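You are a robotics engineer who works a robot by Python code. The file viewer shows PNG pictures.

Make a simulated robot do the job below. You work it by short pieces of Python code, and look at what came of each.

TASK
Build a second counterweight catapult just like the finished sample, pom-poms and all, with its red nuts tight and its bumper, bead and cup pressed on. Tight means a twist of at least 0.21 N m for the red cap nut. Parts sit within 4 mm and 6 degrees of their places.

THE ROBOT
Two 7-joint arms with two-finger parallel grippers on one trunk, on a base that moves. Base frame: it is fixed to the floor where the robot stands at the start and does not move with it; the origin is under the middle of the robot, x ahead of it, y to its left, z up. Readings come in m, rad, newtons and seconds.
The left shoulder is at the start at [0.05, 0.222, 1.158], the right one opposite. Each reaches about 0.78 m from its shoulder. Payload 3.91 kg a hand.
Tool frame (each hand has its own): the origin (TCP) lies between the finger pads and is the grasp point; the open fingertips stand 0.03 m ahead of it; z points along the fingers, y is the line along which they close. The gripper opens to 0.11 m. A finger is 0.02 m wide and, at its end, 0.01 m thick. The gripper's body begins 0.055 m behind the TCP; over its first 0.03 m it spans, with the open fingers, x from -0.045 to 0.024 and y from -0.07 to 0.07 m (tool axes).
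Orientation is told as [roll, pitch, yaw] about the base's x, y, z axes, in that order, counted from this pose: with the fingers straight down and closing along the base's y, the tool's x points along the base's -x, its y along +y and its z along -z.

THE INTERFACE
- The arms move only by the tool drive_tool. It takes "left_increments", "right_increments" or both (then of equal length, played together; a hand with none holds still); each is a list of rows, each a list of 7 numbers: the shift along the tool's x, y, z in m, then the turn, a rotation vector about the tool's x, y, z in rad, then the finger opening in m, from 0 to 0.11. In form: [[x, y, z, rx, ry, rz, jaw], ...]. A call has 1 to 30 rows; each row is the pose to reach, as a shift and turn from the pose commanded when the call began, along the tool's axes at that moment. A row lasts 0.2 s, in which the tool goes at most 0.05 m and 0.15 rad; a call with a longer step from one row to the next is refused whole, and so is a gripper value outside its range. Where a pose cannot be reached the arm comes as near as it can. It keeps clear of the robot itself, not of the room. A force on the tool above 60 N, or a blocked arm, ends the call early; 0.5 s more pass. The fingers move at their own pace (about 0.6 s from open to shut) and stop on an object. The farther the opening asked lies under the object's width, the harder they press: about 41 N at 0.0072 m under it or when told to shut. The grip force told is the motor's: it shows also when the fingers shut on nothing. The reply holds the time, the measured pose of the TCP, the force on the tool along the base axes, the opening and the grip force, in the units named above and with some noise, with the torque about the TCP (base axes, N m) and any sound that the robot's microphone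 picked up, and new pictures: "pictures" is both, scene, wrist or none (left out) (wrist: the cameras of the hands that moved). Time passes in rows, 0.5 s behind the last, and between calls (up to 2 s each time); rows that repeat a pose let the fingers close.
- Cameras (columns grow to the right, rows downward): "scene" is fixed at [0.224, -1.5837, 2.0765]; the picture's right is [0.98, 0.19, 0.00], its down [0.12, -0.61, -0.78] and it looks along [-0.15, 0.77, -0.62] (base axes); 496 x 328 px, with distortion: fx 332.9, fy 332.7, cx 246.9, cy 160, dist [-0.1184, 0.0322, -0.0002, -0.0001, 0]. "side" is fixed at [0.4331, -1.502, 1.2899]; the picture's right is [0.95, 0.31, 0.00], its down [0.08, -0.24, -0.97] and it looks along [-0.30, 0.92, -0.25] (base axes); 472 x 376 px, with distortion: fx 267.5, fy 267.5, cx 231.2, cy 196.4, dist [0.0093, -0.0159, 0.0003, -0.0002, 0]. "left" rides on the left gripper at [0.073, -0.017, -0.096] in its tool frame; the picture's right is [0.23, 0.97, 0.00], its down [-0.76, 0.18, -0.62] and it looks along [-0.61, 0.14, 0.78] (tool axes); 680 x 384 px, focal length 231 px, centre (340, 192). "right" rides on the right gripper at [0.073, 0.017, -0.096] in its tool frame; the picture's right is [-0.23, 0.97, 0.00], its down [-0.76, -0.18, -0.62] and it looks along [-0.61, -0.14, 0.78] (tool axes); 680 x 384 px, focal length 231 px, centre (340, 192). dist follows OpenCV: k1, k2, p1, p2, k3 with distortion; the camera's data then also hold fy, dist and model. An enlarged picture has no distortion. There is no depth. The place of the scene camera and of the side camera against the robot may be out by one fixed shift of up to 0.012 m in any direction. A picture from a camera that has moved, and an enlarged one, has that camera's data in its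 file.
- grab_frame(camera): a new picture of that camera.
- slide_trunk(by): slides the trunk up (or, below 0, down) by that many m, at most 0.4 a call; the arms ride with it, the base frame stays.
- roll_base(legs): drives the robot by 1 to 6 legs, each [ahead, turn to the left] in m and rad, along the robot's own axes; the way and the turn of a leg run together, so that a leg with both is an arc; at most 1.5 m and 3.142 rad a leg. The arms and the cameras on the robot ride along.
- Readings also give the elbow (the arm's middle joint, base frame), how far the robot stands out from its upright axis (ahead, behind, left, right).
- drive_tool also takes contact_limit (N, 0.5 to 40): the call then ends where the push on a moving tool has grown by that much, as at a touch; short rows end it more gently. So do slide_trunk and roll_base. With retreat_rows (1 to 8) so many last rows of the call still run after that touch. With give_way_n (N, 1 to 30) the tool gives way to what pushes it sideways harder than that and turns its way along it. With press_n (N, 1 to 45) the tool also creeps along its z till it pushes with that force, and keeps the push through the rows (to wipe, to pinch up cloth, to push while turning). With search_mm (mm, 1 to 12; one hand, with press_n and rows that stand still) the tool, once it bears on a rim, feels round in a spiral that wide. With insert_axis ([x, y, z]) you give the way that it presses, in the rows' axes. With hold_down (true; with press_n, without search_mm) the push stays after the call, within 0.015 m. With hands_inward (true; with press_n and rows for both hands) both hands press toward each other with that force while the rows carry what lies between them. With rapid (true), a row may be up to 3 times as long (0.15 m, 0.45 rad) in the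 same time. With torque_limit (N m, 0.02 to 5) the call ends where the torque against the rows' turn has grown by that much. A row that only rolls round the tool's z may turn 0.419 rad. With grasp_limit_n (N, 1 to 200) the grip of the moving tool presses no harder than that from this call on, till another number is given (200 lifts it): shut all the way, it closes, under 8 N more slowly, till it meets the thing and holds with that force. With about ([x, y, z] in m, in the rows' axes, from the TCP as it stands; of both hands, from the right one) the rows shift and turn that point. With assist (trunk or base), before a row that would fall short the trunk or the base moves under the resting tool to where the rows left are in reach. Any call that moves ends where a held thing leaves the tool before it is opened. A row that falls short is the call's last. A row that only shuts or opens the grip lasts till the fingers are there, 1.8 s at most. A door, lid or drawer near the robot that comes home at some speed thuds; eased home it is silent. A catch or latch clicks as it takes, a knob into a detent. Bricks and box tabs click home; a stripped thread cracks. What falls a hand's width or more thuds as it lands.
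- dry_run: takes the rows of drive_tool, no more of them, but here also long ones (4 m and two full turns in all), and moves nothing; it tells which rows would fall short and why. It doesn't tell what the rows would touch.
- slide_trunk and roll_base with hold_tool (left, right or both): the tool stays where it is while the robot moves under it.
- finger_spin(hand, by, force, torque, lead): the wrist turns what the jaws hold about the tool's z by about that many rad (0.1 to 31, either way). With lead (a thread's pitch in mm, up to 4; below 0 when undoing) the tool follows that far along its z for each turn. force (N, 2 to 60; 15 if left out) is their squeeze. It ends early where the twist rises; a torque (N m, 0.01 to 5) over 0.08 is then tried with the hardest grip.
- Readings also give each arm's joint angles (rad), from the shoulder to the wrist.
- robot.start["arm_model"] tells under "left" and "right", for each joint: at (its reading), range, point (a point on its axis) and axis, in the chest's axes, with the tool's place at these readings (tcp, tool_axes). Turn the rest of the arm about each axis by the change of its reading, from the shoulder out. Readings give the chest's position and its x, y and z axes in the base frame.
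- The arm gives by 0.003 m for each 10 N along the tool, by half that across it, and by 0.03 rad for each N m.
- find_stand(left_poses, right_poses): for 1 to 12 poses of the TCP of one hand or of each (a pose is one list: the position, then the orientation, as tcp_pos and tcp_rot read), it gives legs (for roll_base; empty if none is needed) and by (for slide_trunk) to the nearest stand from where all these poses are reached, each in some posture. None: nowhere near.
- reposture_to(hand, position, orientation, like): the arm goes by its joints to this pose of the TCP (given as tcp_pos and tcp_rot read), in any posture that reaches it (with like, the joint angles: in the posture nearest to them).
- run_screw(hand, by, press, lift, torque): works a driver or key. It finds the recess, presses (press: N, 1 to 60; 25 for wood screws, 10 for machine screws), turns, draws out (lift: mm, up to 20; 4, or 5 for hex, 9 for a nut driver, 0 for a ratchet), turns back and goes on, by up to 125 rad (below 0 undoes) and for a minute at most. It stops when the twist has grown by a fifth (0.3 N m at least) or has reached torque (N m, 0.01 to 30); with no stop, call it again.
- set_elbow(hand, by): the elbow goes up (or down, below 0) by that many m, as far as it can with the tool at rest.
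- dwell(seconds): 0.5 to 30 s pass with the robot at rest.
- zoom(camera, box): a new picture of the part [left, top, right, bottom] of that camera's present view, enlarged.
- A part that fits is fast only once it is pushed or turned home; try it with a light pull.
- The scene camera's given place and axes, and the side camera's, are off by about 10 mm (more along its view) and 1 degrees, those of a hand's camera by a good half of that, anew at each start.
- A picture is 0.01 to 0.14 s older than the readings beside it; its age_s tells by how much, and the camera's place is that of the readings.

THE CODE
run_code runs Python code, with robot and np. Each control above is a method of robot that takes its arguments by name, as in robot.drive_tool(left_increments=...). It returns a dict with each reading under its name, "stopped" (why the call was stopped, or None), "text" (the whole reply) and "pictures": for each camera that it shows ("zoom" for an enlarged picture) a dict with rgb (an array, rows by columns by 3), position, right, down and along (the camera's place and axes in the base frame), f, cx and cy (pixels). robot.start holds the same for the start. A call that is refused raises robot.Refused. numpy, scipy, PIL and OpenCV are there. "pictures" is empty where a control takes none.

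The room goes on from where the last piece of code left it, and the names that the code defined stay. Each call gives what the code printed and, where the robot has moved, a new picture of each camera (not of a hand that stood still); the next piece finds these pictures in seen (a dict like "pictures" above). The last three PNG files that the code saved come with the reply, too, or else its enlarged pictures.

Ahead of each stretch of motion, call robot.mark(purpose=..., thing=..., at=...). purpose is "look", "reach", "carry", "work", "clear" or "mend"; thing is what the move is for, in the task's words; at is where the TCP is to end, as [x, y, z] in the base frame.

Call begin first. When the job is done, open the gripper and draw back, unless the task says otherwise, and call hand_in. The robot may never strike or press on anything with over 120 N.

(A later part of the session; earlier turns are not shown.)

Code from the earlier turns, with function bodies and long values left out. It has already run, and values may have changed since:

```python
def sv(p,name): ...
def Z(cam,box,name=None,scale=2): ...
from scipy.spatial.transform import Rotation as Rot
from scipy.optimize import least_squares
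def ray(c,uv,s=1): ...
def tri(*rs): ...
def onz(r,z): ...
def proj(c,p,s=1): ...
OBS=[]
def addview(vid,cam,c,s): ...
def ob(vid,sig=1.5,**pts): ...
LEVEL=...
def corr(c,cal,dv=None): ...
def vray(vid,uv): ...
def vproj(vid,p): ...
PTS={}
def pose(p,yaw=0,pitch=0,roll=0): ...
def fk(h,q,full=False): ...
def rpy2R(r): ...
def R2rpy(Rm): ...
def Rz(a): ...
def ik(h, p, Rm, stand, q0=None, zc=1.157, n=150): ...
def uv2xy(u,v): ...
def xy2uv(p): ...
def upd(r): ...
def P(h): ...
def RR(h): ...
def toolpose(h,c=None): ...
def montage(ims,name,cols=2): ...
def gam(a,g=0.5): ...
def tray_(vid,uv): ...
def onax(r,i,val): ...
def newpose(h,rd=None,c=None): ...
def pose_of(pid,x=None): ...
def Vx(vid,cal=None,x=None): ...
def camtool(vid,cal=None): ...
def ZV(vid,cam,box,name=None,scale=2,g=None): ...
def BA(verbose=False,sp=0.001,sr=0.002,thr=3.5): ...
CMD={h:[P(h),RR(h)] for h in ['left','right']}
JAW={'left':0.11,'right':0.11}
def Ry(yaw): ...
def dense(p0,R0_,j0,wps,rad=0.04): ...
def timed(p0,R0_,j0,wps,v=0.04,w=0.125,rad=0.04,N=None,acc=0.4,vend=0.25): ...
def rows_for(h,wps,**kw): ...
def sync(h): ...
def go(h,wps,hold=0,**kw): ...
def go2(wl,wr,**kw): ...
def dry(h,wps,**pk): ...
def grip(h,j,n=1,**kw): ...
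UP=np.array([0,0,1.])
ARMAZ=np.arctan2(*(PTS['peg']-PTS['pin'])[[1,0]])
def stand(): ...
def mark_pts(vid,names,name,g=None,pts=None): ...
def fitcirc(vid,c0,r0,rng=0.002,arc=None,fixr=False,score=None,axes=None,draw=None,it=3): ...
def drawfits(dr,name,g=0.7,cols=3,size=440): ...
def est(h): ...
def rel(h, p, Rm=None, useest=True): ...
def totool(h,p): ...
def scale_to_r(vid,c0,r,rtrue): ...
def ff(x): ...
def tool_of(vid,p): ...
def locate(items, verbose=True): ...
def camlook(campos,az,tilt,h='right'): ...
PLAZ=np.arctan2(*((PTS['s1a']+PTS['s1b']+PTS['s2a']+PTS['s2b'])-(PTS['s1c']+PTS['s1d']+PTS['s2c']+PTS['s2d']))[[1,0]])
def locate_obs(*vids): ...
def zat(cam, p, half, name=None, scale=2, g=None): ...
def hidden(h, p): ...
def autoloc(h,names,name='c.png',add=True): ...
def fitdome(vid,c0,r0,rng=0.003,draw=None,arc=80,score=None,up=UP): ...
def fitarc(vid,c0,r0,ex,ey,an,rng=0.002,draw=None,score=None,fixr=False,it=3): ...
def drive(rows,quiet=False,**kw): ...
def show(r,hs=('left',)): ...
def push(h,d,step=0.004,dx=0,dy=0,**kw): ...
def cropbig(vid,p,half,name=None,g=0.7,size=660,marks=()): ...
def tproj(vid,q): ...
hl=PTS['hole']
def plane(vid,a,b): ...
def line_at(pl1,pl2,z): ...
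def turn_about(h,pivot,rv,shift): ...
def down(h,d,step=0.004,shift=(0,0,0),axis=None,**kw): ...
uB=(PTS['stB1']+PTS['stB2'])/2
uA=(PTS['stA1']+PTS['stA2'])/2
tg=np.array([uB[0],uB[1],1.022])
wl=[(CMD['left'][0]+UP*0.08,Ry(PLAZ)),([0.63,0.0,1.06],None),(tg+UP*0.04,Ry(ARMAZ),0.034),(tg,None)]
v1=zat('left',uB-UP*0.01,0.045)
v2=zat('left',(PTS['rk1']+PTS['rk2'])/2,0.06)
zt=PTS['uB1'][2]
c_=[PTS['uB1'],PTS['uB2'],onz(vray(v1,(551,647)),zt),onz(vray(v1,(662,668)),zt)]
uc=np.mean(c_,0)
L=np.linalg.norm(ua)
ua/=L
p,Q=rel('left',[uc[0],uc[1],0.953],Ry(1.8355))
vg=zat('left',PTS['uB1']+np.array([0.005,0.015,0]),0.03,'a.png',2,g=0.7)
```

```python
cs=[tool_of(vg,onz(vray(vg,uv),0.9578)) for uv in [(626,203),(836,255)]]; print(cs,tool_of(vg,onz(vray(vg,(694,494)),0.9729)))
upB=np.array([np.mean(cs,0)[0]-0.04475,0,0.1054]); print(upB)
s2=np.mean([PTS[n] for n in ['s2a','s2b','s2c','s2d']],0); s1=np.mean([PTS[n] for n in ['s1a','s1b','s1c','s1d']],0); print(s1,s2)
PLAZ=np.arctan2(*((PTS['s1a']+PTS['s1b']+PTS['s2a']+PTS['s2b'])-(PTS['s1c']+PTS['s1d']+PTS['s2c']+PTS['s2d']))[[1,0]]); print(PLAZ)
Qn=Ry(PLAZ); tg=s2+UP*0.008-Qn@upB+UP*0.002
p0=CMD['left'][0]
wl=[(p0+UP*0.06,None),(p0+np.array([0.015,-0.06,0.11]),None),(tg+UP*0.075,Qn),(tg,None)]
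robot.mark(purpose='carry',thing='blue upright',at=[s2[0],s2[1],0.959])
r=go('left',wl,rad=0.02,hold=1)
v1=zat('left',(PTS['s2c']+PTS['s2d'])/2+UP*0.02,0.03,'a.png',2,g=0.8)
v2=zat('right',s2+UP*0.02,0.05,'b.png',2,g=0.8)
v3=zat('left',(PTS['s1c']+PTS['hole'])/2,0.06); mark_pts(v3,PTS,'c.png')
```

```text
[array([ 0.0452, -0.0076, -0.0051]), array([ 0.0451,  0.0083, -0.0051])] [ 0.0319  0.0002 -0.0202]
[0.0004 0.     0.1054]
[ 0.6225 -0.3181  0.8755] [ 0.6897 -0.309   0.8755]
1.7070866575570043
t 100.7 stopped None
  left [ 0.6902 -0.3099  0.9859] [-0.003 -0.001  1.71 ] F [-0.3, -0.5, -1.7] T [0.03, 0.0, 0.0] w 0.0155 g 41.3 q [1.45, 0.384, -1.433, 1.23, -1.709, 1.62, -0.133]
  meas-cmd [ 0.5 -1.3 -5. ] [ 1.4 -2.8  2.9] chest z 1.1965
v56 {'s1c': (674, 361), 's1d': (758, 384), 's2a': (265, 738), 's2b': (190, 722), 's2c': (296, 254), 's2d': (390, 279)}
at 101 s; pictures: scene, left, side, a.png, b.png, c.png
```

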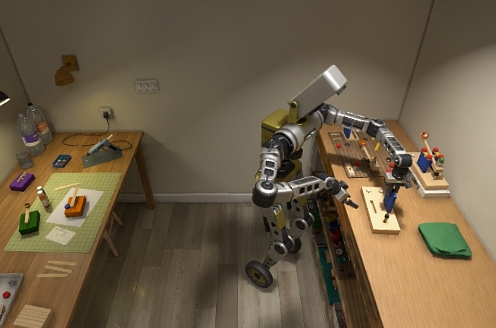

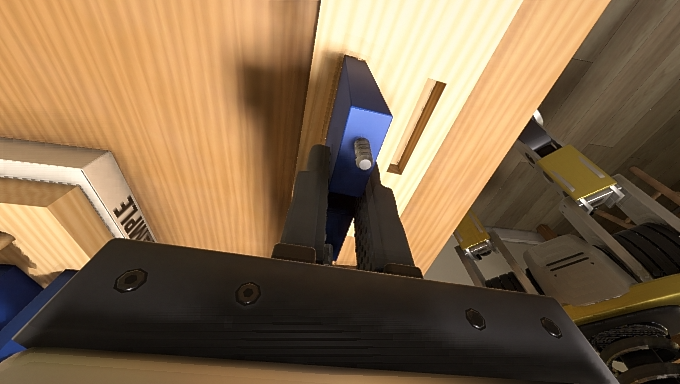

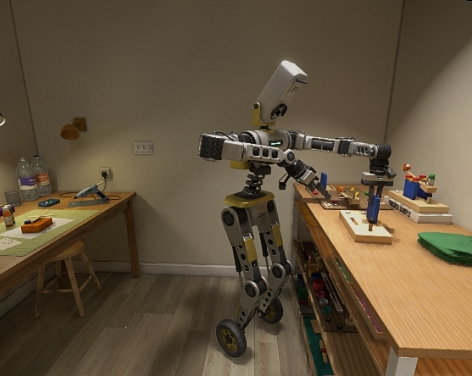

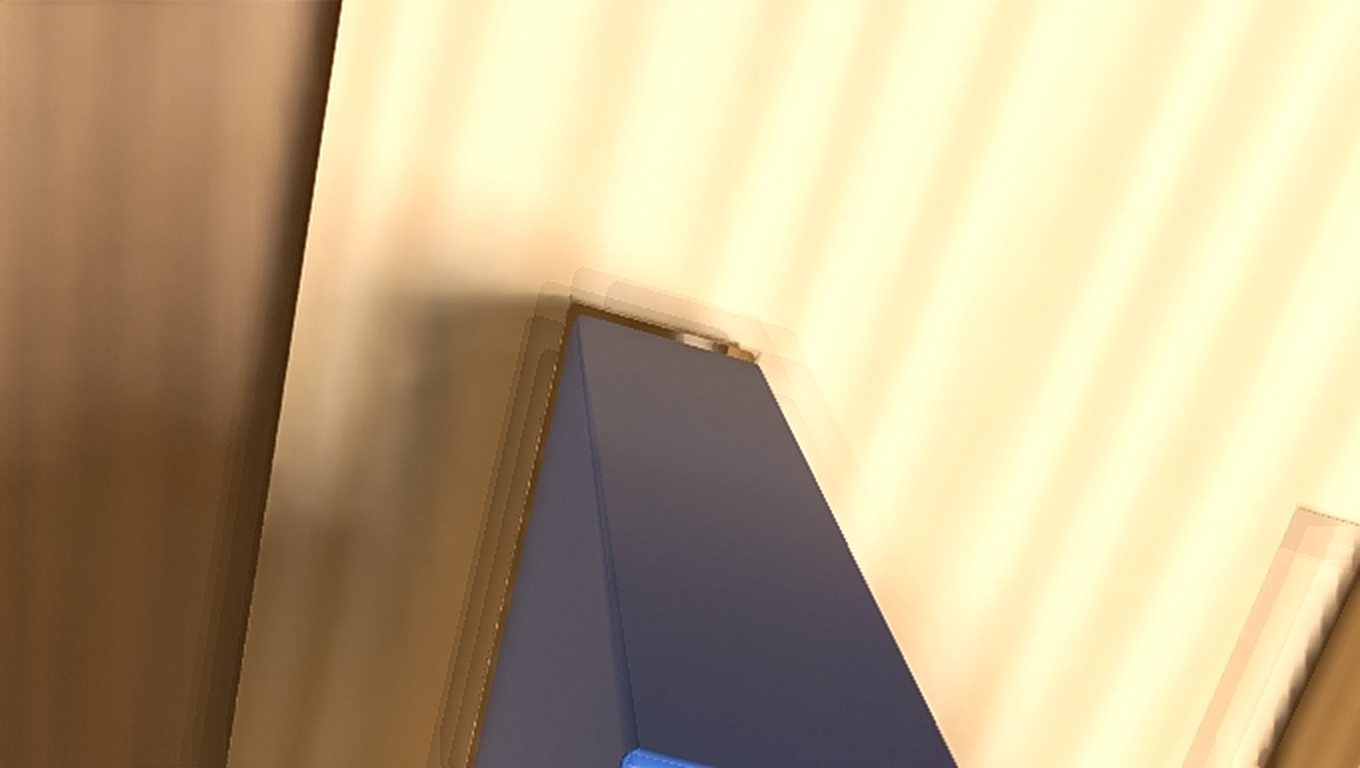

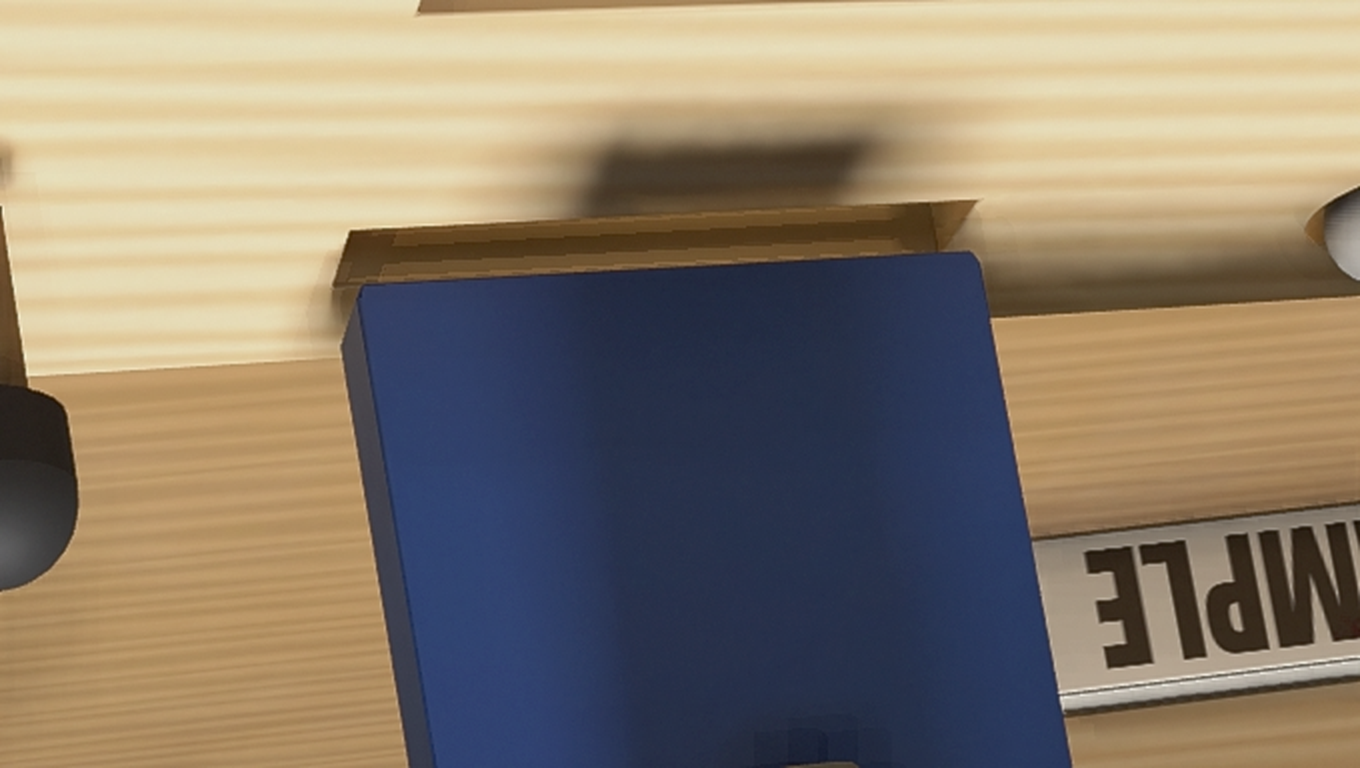

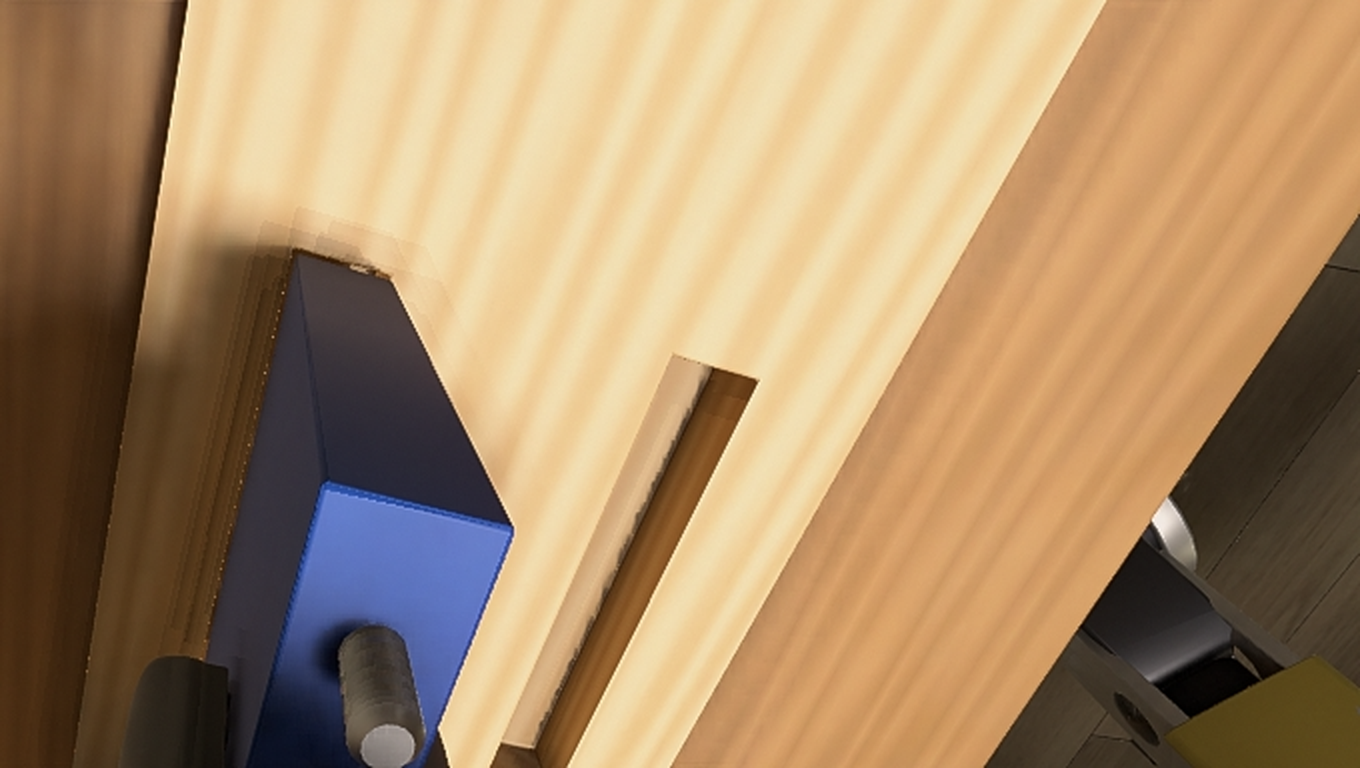

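```python
ob(v1,sig=2.5,s2c=(571,299),s2d=(762,353)); ob(v3,sig=2,s1c=(673,354),s1d=(760,379)); locate_obs(v1,v3)
ob(v2,sig=2,s2d=(351,231),s2a=(980,200),s2c=(332,288),s1c=(416,14)); locate_obs(v2)
ea=np.array([np.cos(PLAZ),np.sin(PLAZ),0]); eu=np.array([np.sin(PLAZ),-np.cos(PLAZ),0]); PL=np.stack([eu,ea,UP],1)
def fitbox(lines,c0,dims,freedims=(0,1)):
    # lines: (vid,[uv,...],corner sign a,corner sign b) ; box frame = plate frame (u,a,z), origin bottom centre
    def model(x):
        Rb=PL@Rot.from_rotvec(x[3:6]).as_matrix(); d=np.array(dims,float); d[0]+=x[6]; d[1]+=x[7]
        return lambda s:c0+PL@x[:3]+Rb@(np.array(s)*d*[0.5,0.5,1])
    def f(x):
        m=model(x); out=[]
        for v,uvs,sa,sb in lines:
            a,b=vproj(v,m(sa)),vproj(v,m(sb)); n=np.array([a[1]-b[1],b[0]-a[0]]); n/=np.linalg.norm(n)
            out+=[(np.array(uv)-a)@n/1.5 for uv in uvs]
        return np.r_[out,x[3:6]/0.02,x[6:]/0.0005]
    s=least_squares(f,np.zeros(8),x_scale=1e-3); print('off(u,a,z) mm',(s.x[:3]*1e3).round(2),'rot mrad',(s.x[3:6]*1e3).round(1),'dims',((np.array(dims[:2])+s.x[6:])*1e3).round(2),'res',(s.fun[:-5]*1.5).round(1)); return s.x
lines=[(v2,[(359,297),(437,768)],(-1,-1,0),(-1,-1,1)),(v2,[(979,262),(1072,768)],(-1,1,0),(-1,1,1)),(v2,[(366,285),(971,252)],(-1,-1,0.004),(-1,1,0.004)),(v2,[(341,345),(409,768)],(1,-1,0),(1,-1,1)),
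 (v1,[(759,365),(960,768)],(-1,-1,0),(-1,-1,1)),(v1,[(578,320),(636,745)],(1,-1,0),(1,-1,1)),(v1,[(575,320),(474,768)],(1,-1,0.008),(1,1,0.008)),
 (v3,[(327,483),(514,526)],(1,-1,1),(-1,-1,1)),(v3,[(514,530),(440,730)],(-1,-1,1),(-1,1,1)),(v3,[(322,487),(243,768)],(1,-1,1),(1,1,1))]
x=fitbox(lines,s2,[0.0158,0.0895,0.1105])
```

```text
l40 est-read [-0.4  0.8 -0.2  0.1  0.2  0.2] res px [ 2.9  2.5 -6.2 -3.9  2.   1.7 -0.4 -0.5]
r36 est-read [ 0.5  0.2  0.6 -0.3 -0.  -0.1] res px [-2.8  0.6 -0.1 -0.6  1.1 -0.7  1.   0.6]
off(u,a,z) mm [ 0.41 -0.69  6.67] rot mrad [ 4.4 -0.8 -4.3] dims [15.47 89.51] res [-0.5 -2.7  0.4 -0.5  2.4 -1.1 -0.3 -0.6 -1.3  1.3  0.5 -3.5  0.7 -0.6  1.9 -2.5  2.1 -2.9  2.3  3.9]
at 101 s; pictures: none, as the robot has not moved
```

```python
def insert(h,pivot,rv,shift,d,first=0.003,step=0.004,axis=None,**kw):
    ax=-UP if axis is None else np.array(axis)
    p,Q=turn_about(h,pivot,rv,shift); p0,R0_=CMD[h]; rvt=Rot.from_matrix(R0_.T@Q).as_rotvec()
    ds=[first*0.5,first]+list(np.arange(first+step,d+step*0.99,step))
    return drive({h:[[*map(float,R0_.T@(p+ax*s-p0)),*map(float,rvt),JAW[h]] for s in ds]},**kw)
r=insert('left',s2+PL@x[:3],-PL@x[3:6],-PL@np.array([x[0],x[1],0]),0.036,contact_limit=6)
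v1=zat('left',(PTS['s2c']+PTS['s2d'])/2+UP*0.02,0.03,'a.png',1.5,g=0.8)
v2=zat('right',s2+UP*0.04,0.07,'b.png',2,g=0.8)
```

```text
t 102.3 stopped stopped in row 6 (left hand): the force on the tool changed by as much as was asked; the commanded pose now lies on the row's line, as far along as the tool got
  left [ 0.688  -0.3085  0.9807] [-0.003 -0.001  1.71 ] F [-0.4, 0.3, 0.7] T [0.03, 0.0, -0.01] w 0.0155 g 40.7 q [1.436, 0.391, -1.438, 1.243, -1.716, 1.607, -0.127]
  meas-cmd [-1.2 -1.  -5. ] [ 5.9 -3.1 -1.4] chest z 1.1964
at 102 s; pictures: scene, left, side, a.png, b.png
```

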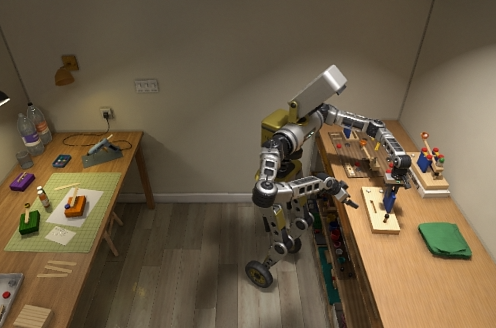

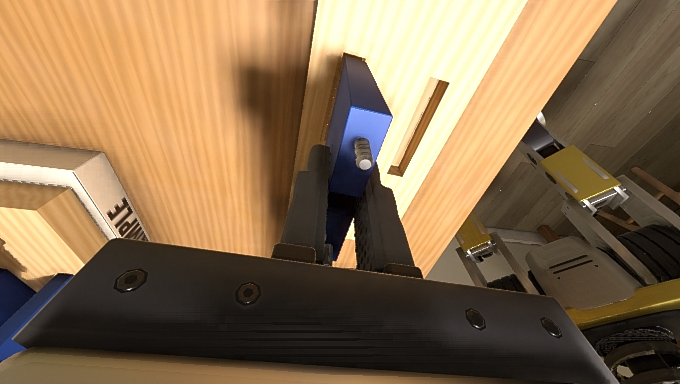

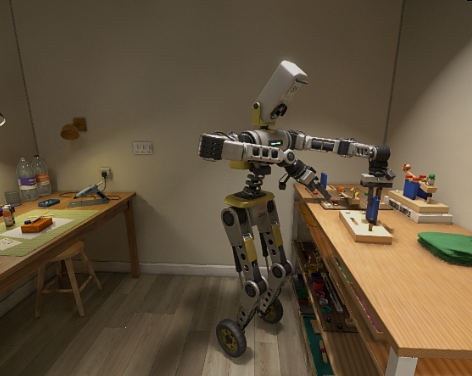

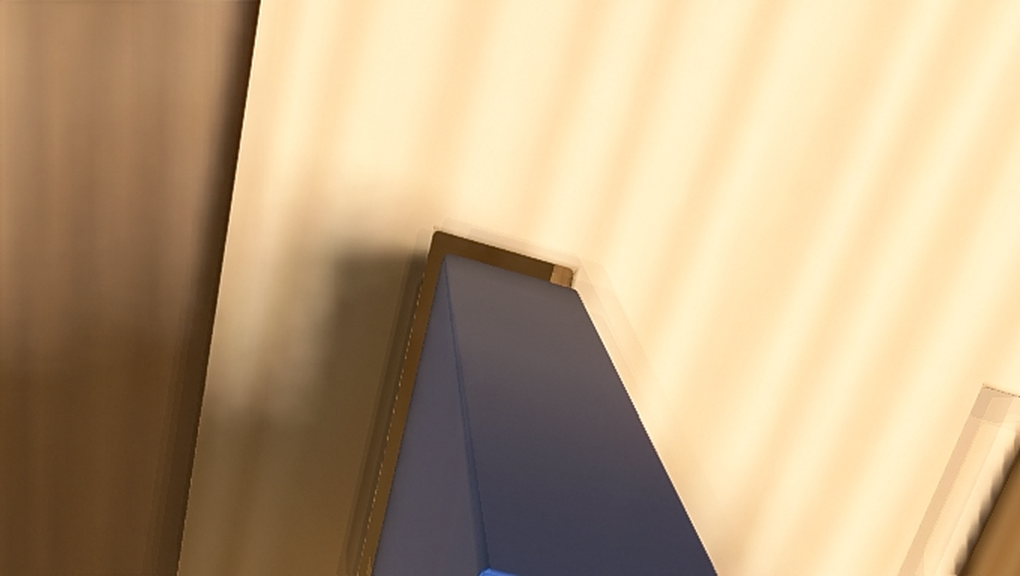

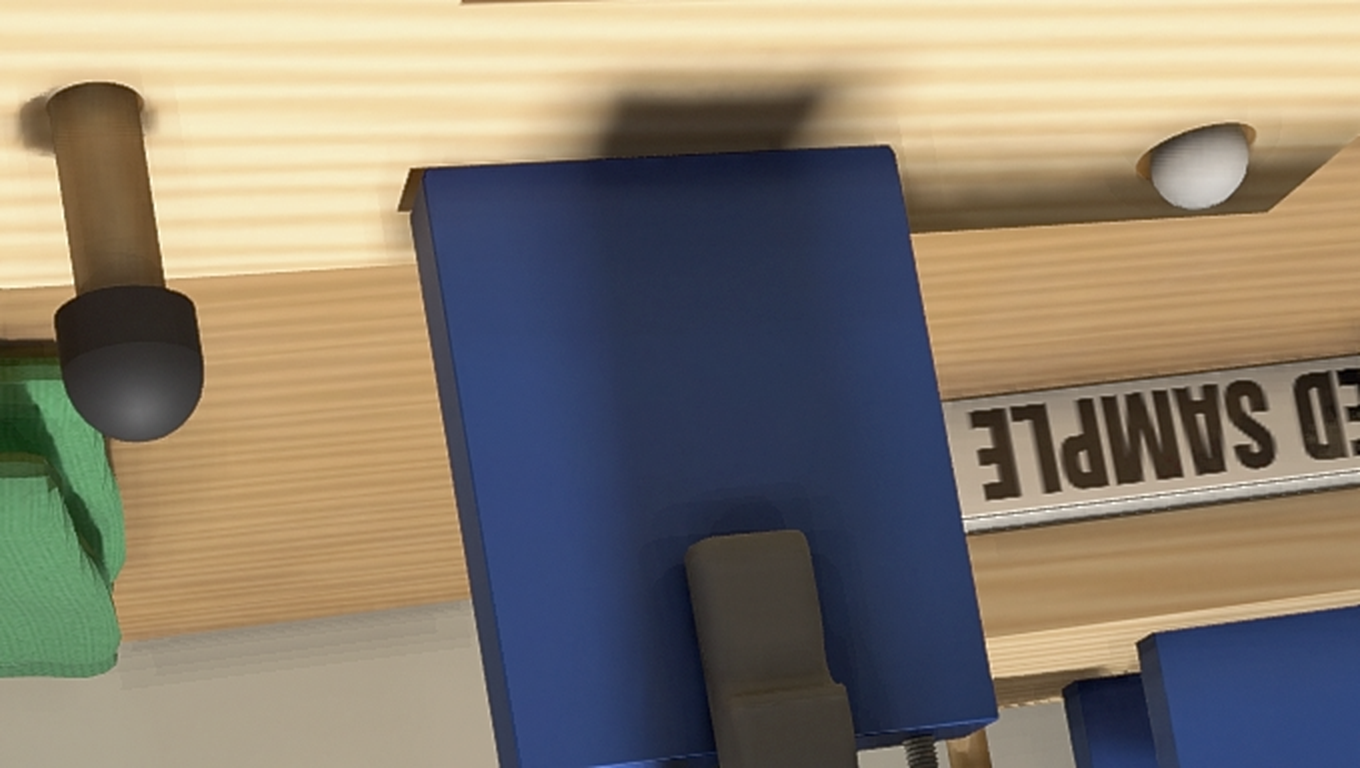

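```python
sh=CMD['left'][1].T@(PL@np.array([0.0009,-0.0016,0]))
r=drive({'left':[[*map(float,sh*k),0,0,0,0.0] for k in (0.35,0.7,1,1,1,1)]},press_n=3)
v1=zat('left',(PTS['s2c']+PTS['s2d'])/2+UP*0.02,0.03,'a.png',1.5,g=0.8)
v2=zat('right',s2+UP*0.04,0.07,'b.png',2,g=0.8)
```

```text
t 103.7 stopped None
  left [ 0.69   -0.3102  0.9794] [-0.001 -0.001  1.711] F [0.1, 0.2, 1.6] T [0.21, 0.01, 0.01] w 0.0155 g 40.7 q [1.438, 0.386, -1.438, 1.232, -1.716, 1.607, -0.131]
  meas-cmd [-0.3 -1.2  1.1] [ 5.6 -1.1 -0.4] chest z 1.1964
at 104 s; pictures: scene, side, a.png, b.png
```

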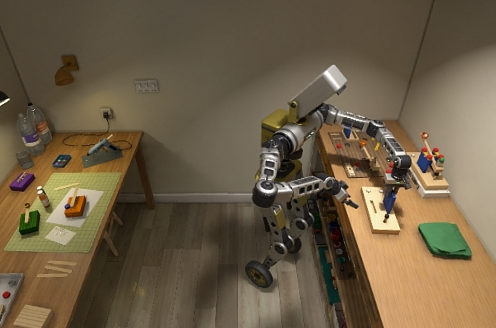

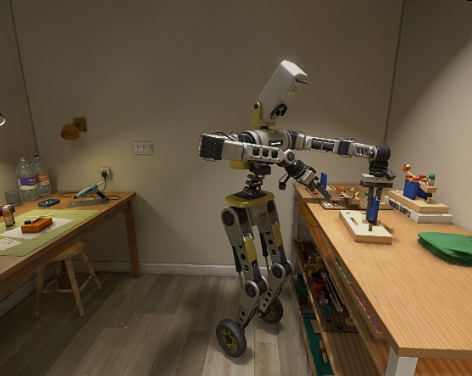

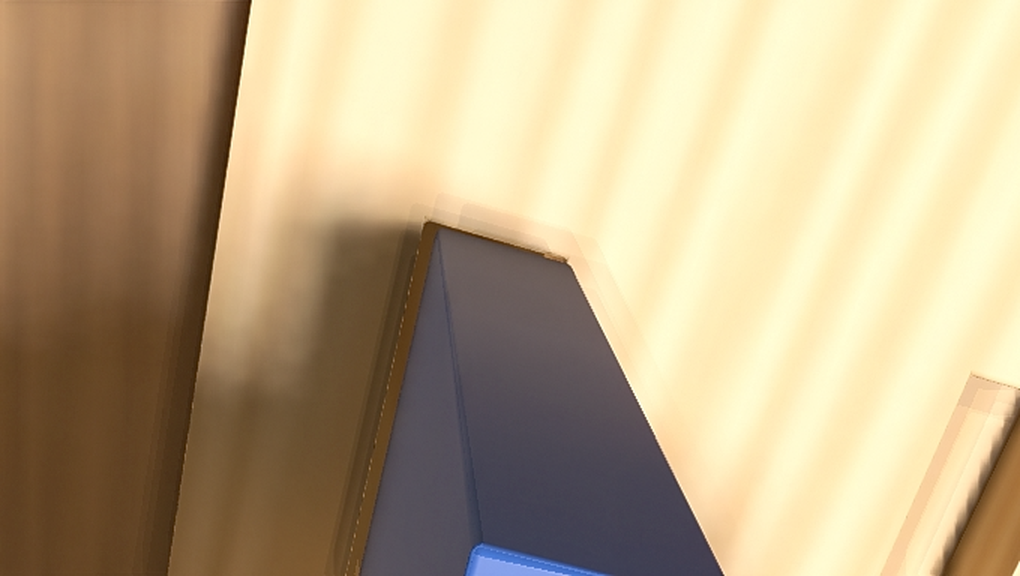

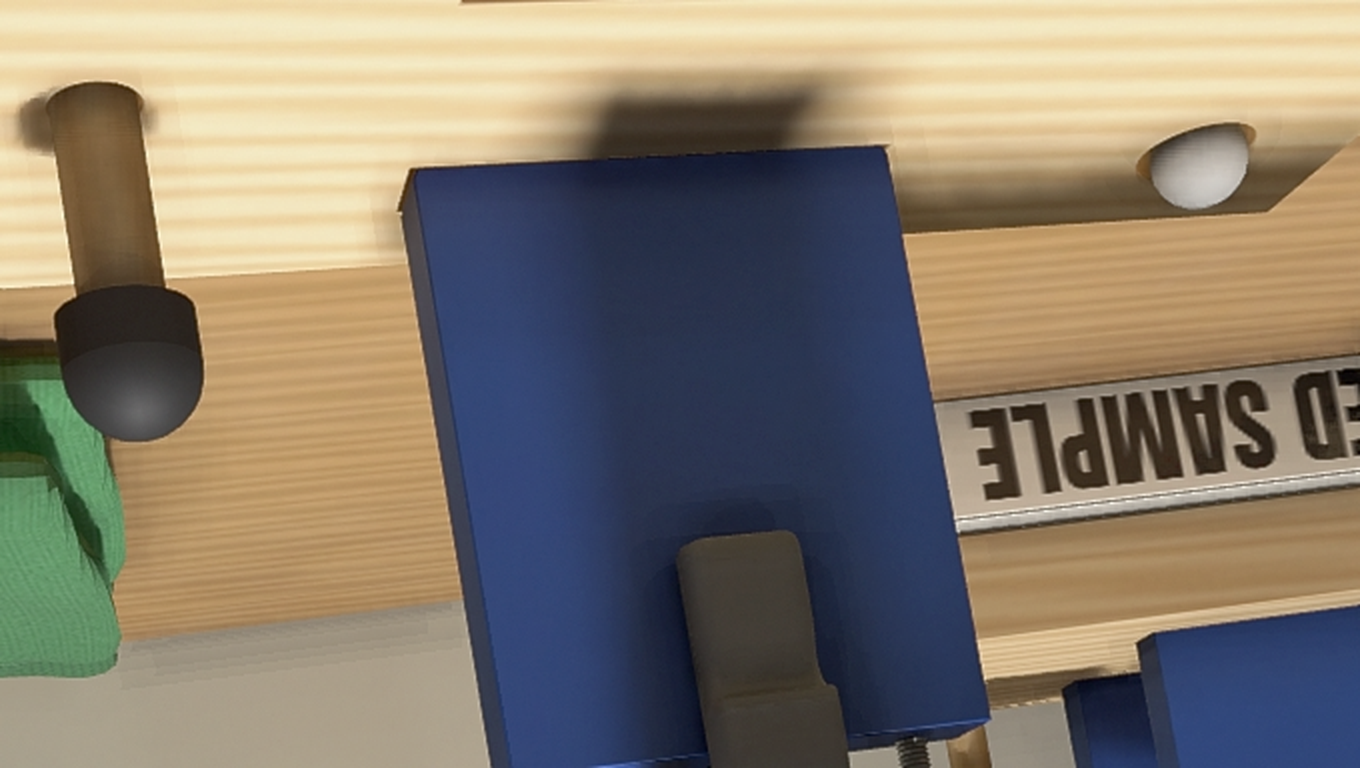

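```python
sh=CMD['left'][1].T@(PL@np.array([0.0011,0,0]))
r=drive({'left':[[*map(float,sh*k),0,0,0,0.0] for k in (0.35,0.7,1,1,1,1,1,1,1,1)]},press_n=4)
v1=zat('left',(PTS['s2c']+PTS['s2d'])/2+UP*0.02,0.03,'a.png',1.5,g=0.8)
v2=zat('right',s2+UP*0.04,0.07,'b.png',2,g=0.8)
```

```text
t 106.1 stopped None
  left [ 0.6903 -0.3082  0.976 ] [0.    0.003 1.71 ] F [-0.6, 0.6, -0.4] T [0.05, 0.04, -0.01] w 0.0155 g 40.6 q [1.429, 0.389, -1.44, 1.232, -1.719, 1.595, -0.134]
  meas-cmd [-1.1  0.7  1.5] [ 1.5 -0.6 -1.4] chest z 1.1964
at 106 s; pictures: scene, left, side, a.png, b.png
```

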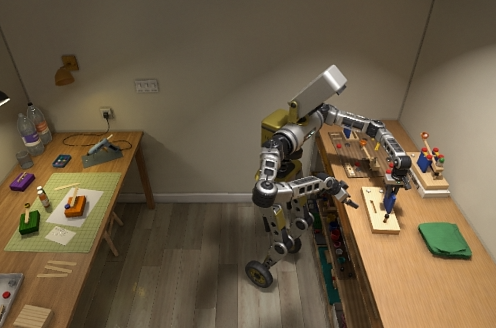

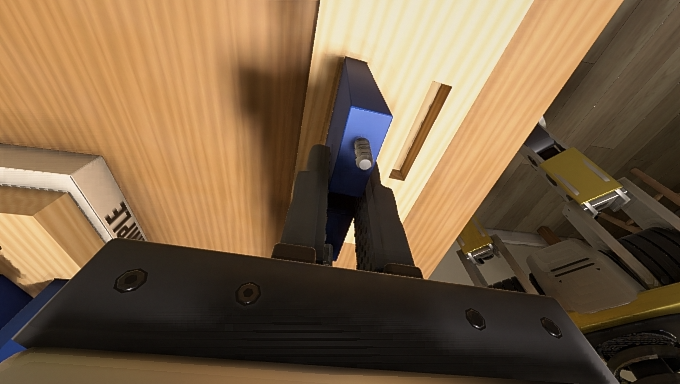

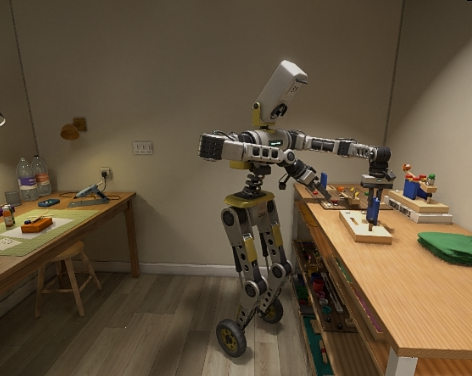

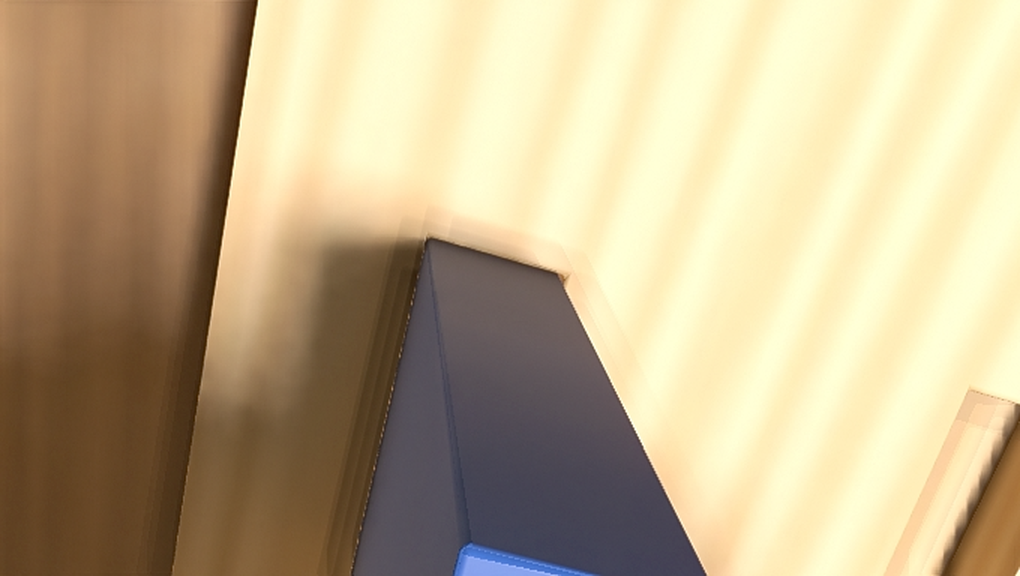

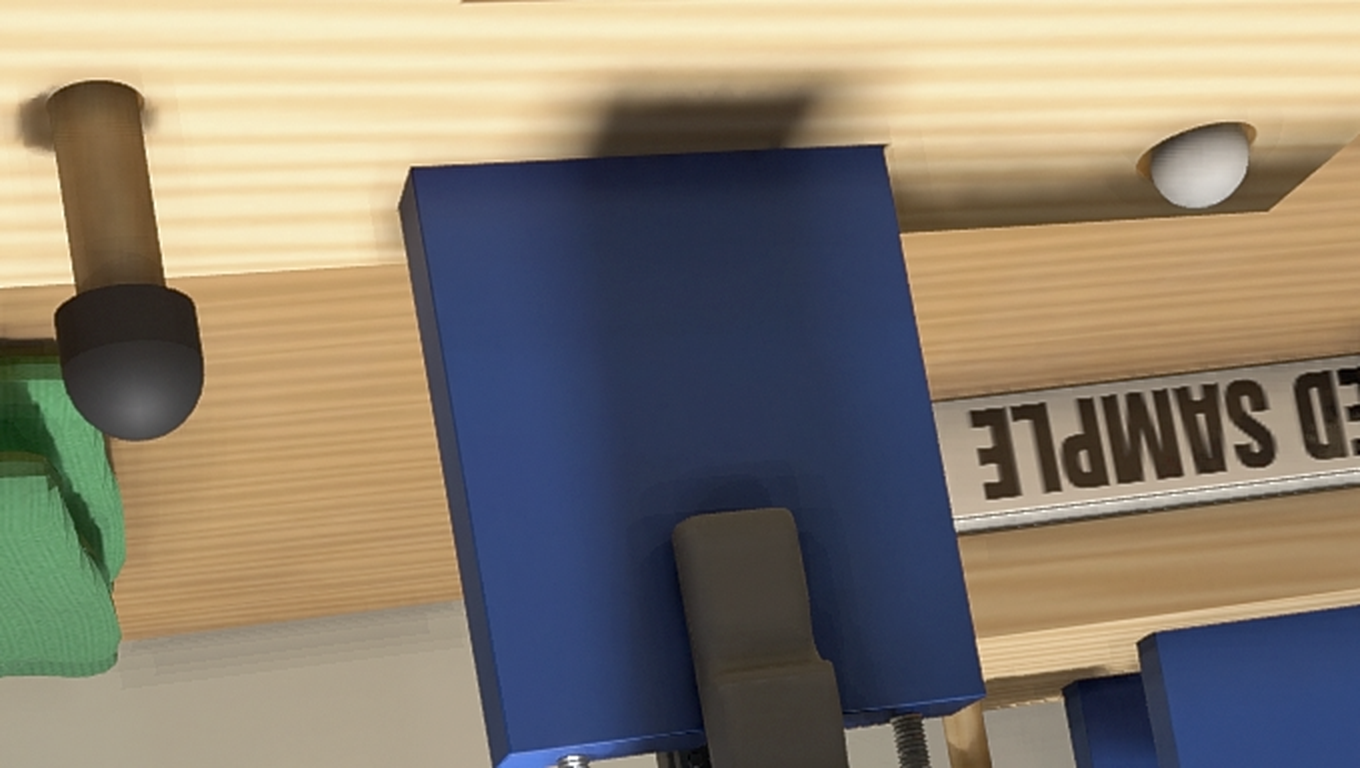

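```python
r=down('left',0.028,shift=PL@np.array([-0.0003,0.0003,0]),contact_limit=10)
v2=zat('right',s2+UP*0.05,0.07,'b.png',2,g=0.8)
```

```text
t 108.0 stopped stopped in row 7 (left hand): the force on the tool changed by as much as was asked; the commanded pose now lies on the row's line, as far along as the tool got
  left [ 0.6896 -0.3089  0.9592] [-0.004  0.002  1.71 ] F [0.6, 0.2, 1.9] T [0.13, -0.03, -0.05] w 0.0155 g 40.7 q [1.405, 0.386, -1.452, 1.227, -1.737, 1.569, -0.136]
  meas-cmd [-1.4 -0.3  1.5] [ 3.  -4.5 -1.4] chest z 1.1964
at 108 s; pictures: scene, left, side, b.png
```

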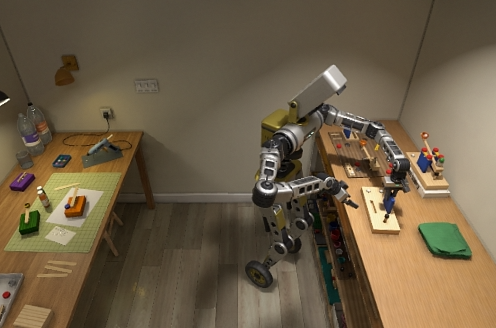

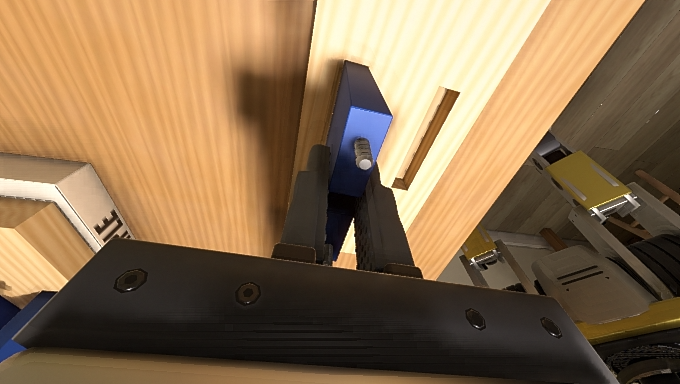

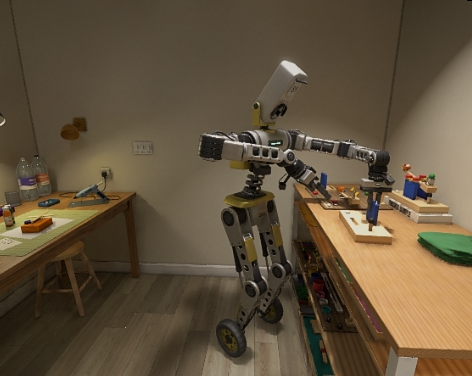

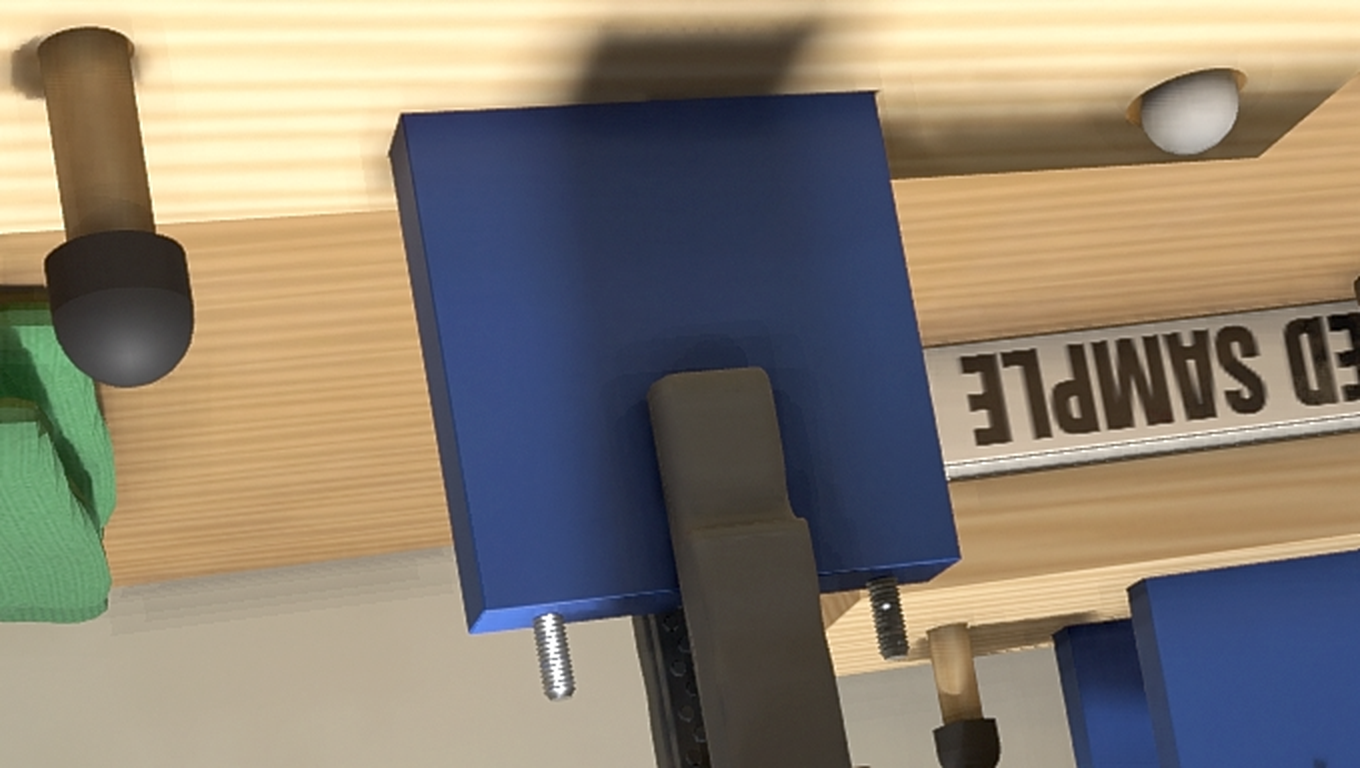

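```python
robot.mark(purpose='clear',thing='blue upright',at=[0.69,-0.309,1.04])
r=grip('left',0.032,pictures='none')
uA=(PTS['stA1']+PTS['stA2'])/2; tg=np.array([uA[0],uA[1],1.022])
wl=[(CMD['left'][0]+UP*0.085,Ry(PLAZ)),([0.6,0.05,1.06],None),(tg+UP*0.035,Ry(1.8355),0.034),(tg,None)]
dry('left',wl+[(tg-UP*0.07,None)],v=0.045)
robot.mark(purpose='reach',thing='blue upright',at=[uA[0],uA[1],0.953])
r=go('left',wl,v=0.045,rad=0.02)
autoloc('left',['w4','w3','yB1','yB2'],name=None)
v1=zat('left',uA-UP*0.015,0.055); mark_pts(v1,['stA1','stA2','uA1','uA2'],'a.png',0.7)
```

```text
t 108.5 stopped None
  left [ 0.6895 -0.309   0.9591] [-0.004  0.002  1.708] F [0.2, 0.4, -0.8] T [0.01, 0.01, 0.01] w 0.0318 g 0.0 q [1.405, 0.386, -1.452, 1.227, -1.737, 1.569, -0.136]
  meas-cmd [-1.5 -0.4  1.4] [ 3.  -4.5 -3.4] chest z 1.1964
22 rows: every row is in reach
t 112.9 stopped None
  left [0.5004 0.3384 1.0242] [-0.001 -0.002  1.834] F [-0.3, 0.6, -0.3] T [0.0, -0.02, -0.01] w 0.0334 g 0.0 q [1.539, 2.384, -1.515, 1.819, -1.543, 1.597, -1.408]
  meas-cmd [-2.5 -1.9  2.2] [ 2.2 -0.4 -1.5] chest z 1.1992
  w4 [-0.1 -1.8  0. ] 4.55 0.03 True
  yB2 [-0.1 -1.9  0. ] 3.75 0.036 True
l44 est-read [0.  1.7 0.1 0.3 0.  0.3] res px [-0.1  0.1  0.1 -0. ]
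v68 {'stA1': (744, 191), 'stA2': (632, 622), 'uA1': (827, 64), 'uA2': (700, 28)}
at 113 s; pictures: scene, left, side, a.png
```

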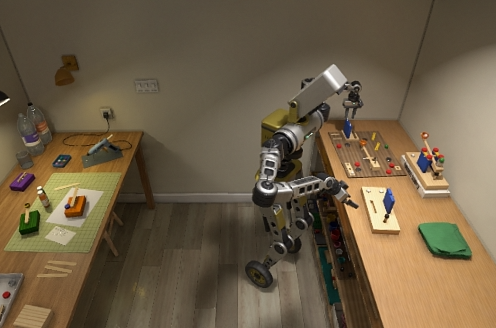

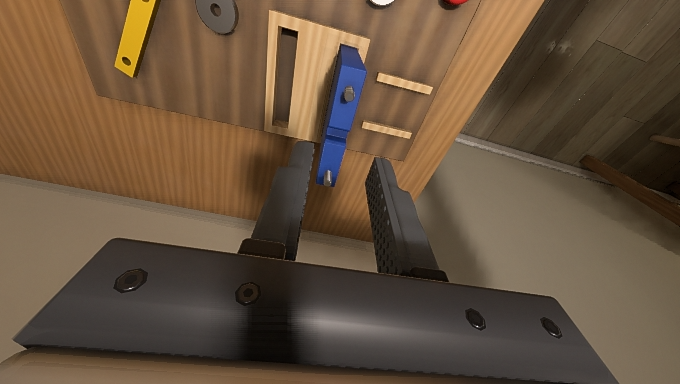

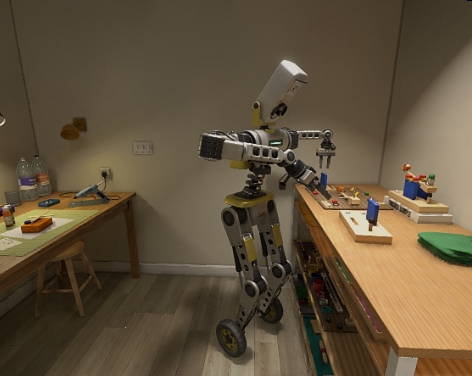

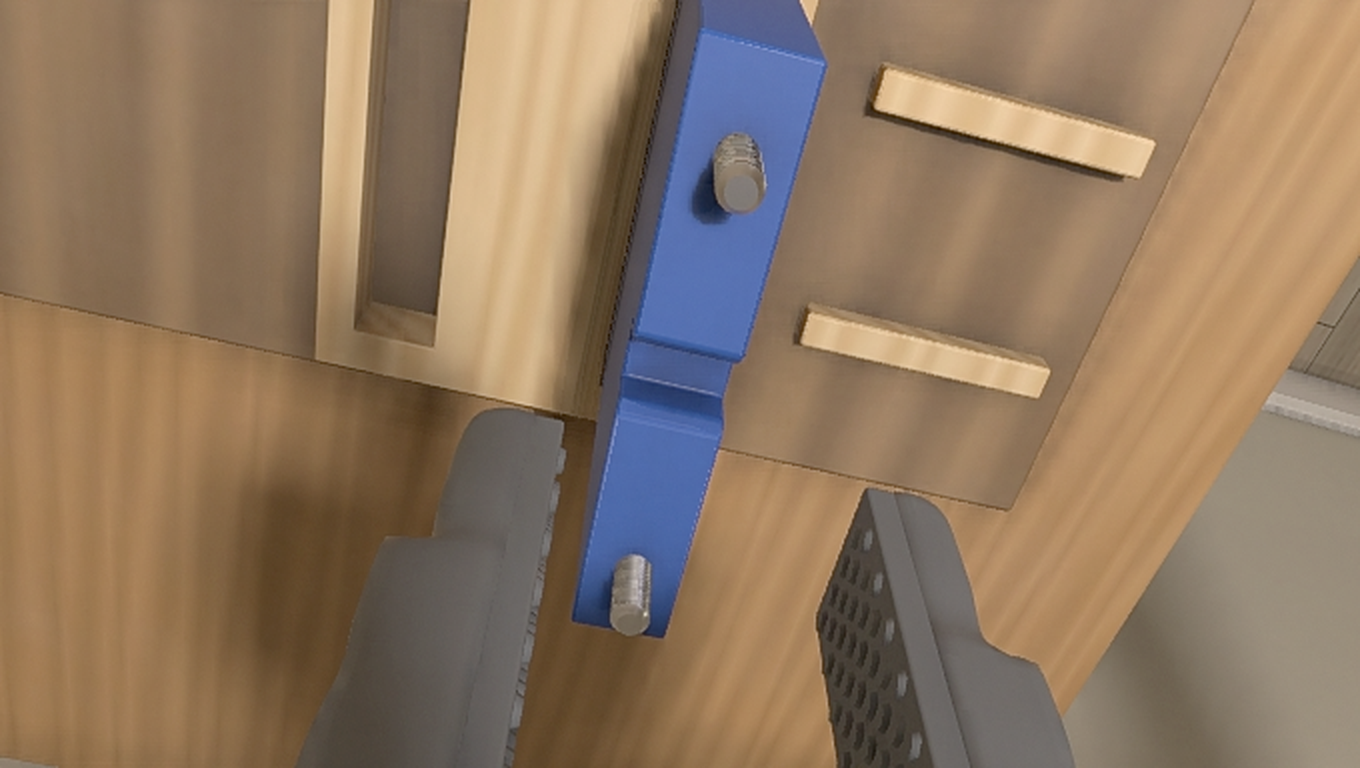

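```python
c_=[onz(vray(v1,uv),0.9578) for uv in [(827,64),(700,28),(571,622),(665,638)]]; uc=np.mean(c_,0); ua=(c_[2]+c_[3]-c_[0]-c_[1]); az=np.arctan2(ua[1],ua[0]); print(uc,az)
p,Q=rel('left',[uc[0],uc[1],0.953],Ry(az))
r=go('left',[(p+UP*0.04,Q,0.03),(p,Q,0.028)],v=0.025,pictures='none')
r=grip('left',0.0,n=2,pictures='none')
if 0.0145<r['left_gripper_width']<0.0165:
    autoloc('left',['w4','w3','yB1','yB2'],name=None); pe,Re=est('left'); print(pe,R2rpy(Re)); upB=Re.T@(np.array([uc[0],uc[1],0.8473])-pe); upB[1]=0; print(upB)
    Qn=Ry(PLAZ); tg=s1+UP*0.005-Qn@upB; p0=CMD['left'][0]
    wl=[(p0+UP*0.06,None),(p0+np.array([0.012,-0.06,0.11]),None),(tg+UP*0.075,Qn),(tg,None)]
    robot.mark(purpose='carry',thing='blue upright',at=[s1[0],s1[1],0.959])
    r=go('left',wl,rad=0.02,hold=1)
    v1=zat('left',(PTS['s1c']+PTS['s1d'])/2+UP*0.02,0.03,'a.png',2,g=0.8)
    v2=zat('right',s1+UP*0.02,0.045,'b.png',2,g=0.8)
    v3=zat('left',(PTS['s1c']+PTS['s1d'])/2+UP*0.09,0.04,'c.png',2,g=0.8)
```

```text
[0.503  0.3406 0.9578] 1.835288587488818
t 114.4 stopped None
  left [0.5048 0.3416 0.9537] [ 0.    -0.002  1.834] F [-0.6, -0.1, -0.4] T [-0.01, -0.01, -0.01] w 0.0277 g 0.0 q [1.609, 2.358, -1.752, 1.787, -1.632, 1.428, -1.407]
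  meas-cmd [-0.6  0.8  3. ] [ 4.4  0.1 -2.4] chest z 1.1976
t 115.2 stopped None
  left [0.5046 0.3415 0.9539] [ 0.003 -0.003  1.835] F [-0.5, 0.5, 0.1] T [-0.02, 0.07, -0.01] w 0.0155 g 40.7 q [1.607, 2.358, -1.752, 1.787, -1.632, 1.428, -1.407]
  meas-cmd [-0.8  0.7  3.2] [ 4.6  3.2 -1.4] chest z 1.1976
  w4 [0.4 0.2 0. ] 4.57 0.007 True
  yB2 [0.5 0.3 0. ] 3.73 0.042 True
l45 est-read [-0.2 -0.1 -0.3 -0.   0.1 -0.1] res px [ 0.  0.  0. -0.]
[0.5044 0.3414 0.9536] [ 0.0031 -0.003   1.8349]
[0.0008 0.     0.1063]
t 120.2 stopped None
  left [ 0.6204 -0.3196  0.9906] [-0.002 -0.001  1.706] F [0.1, -0.8, -0.9] T [0.02, -0.01, 0.0] w 0.0155 g 40.7 q [1.419, 0.4, -1.415, 1.504, -1.721, 1.656, 0.117]
  meas-cmd [-2.  -2.3  3.8] [ 1.3 -1.8 -1.1] chest z 1.1989
at 120 s; pictures: scene, left, side, a.png, b.png, c.png
```

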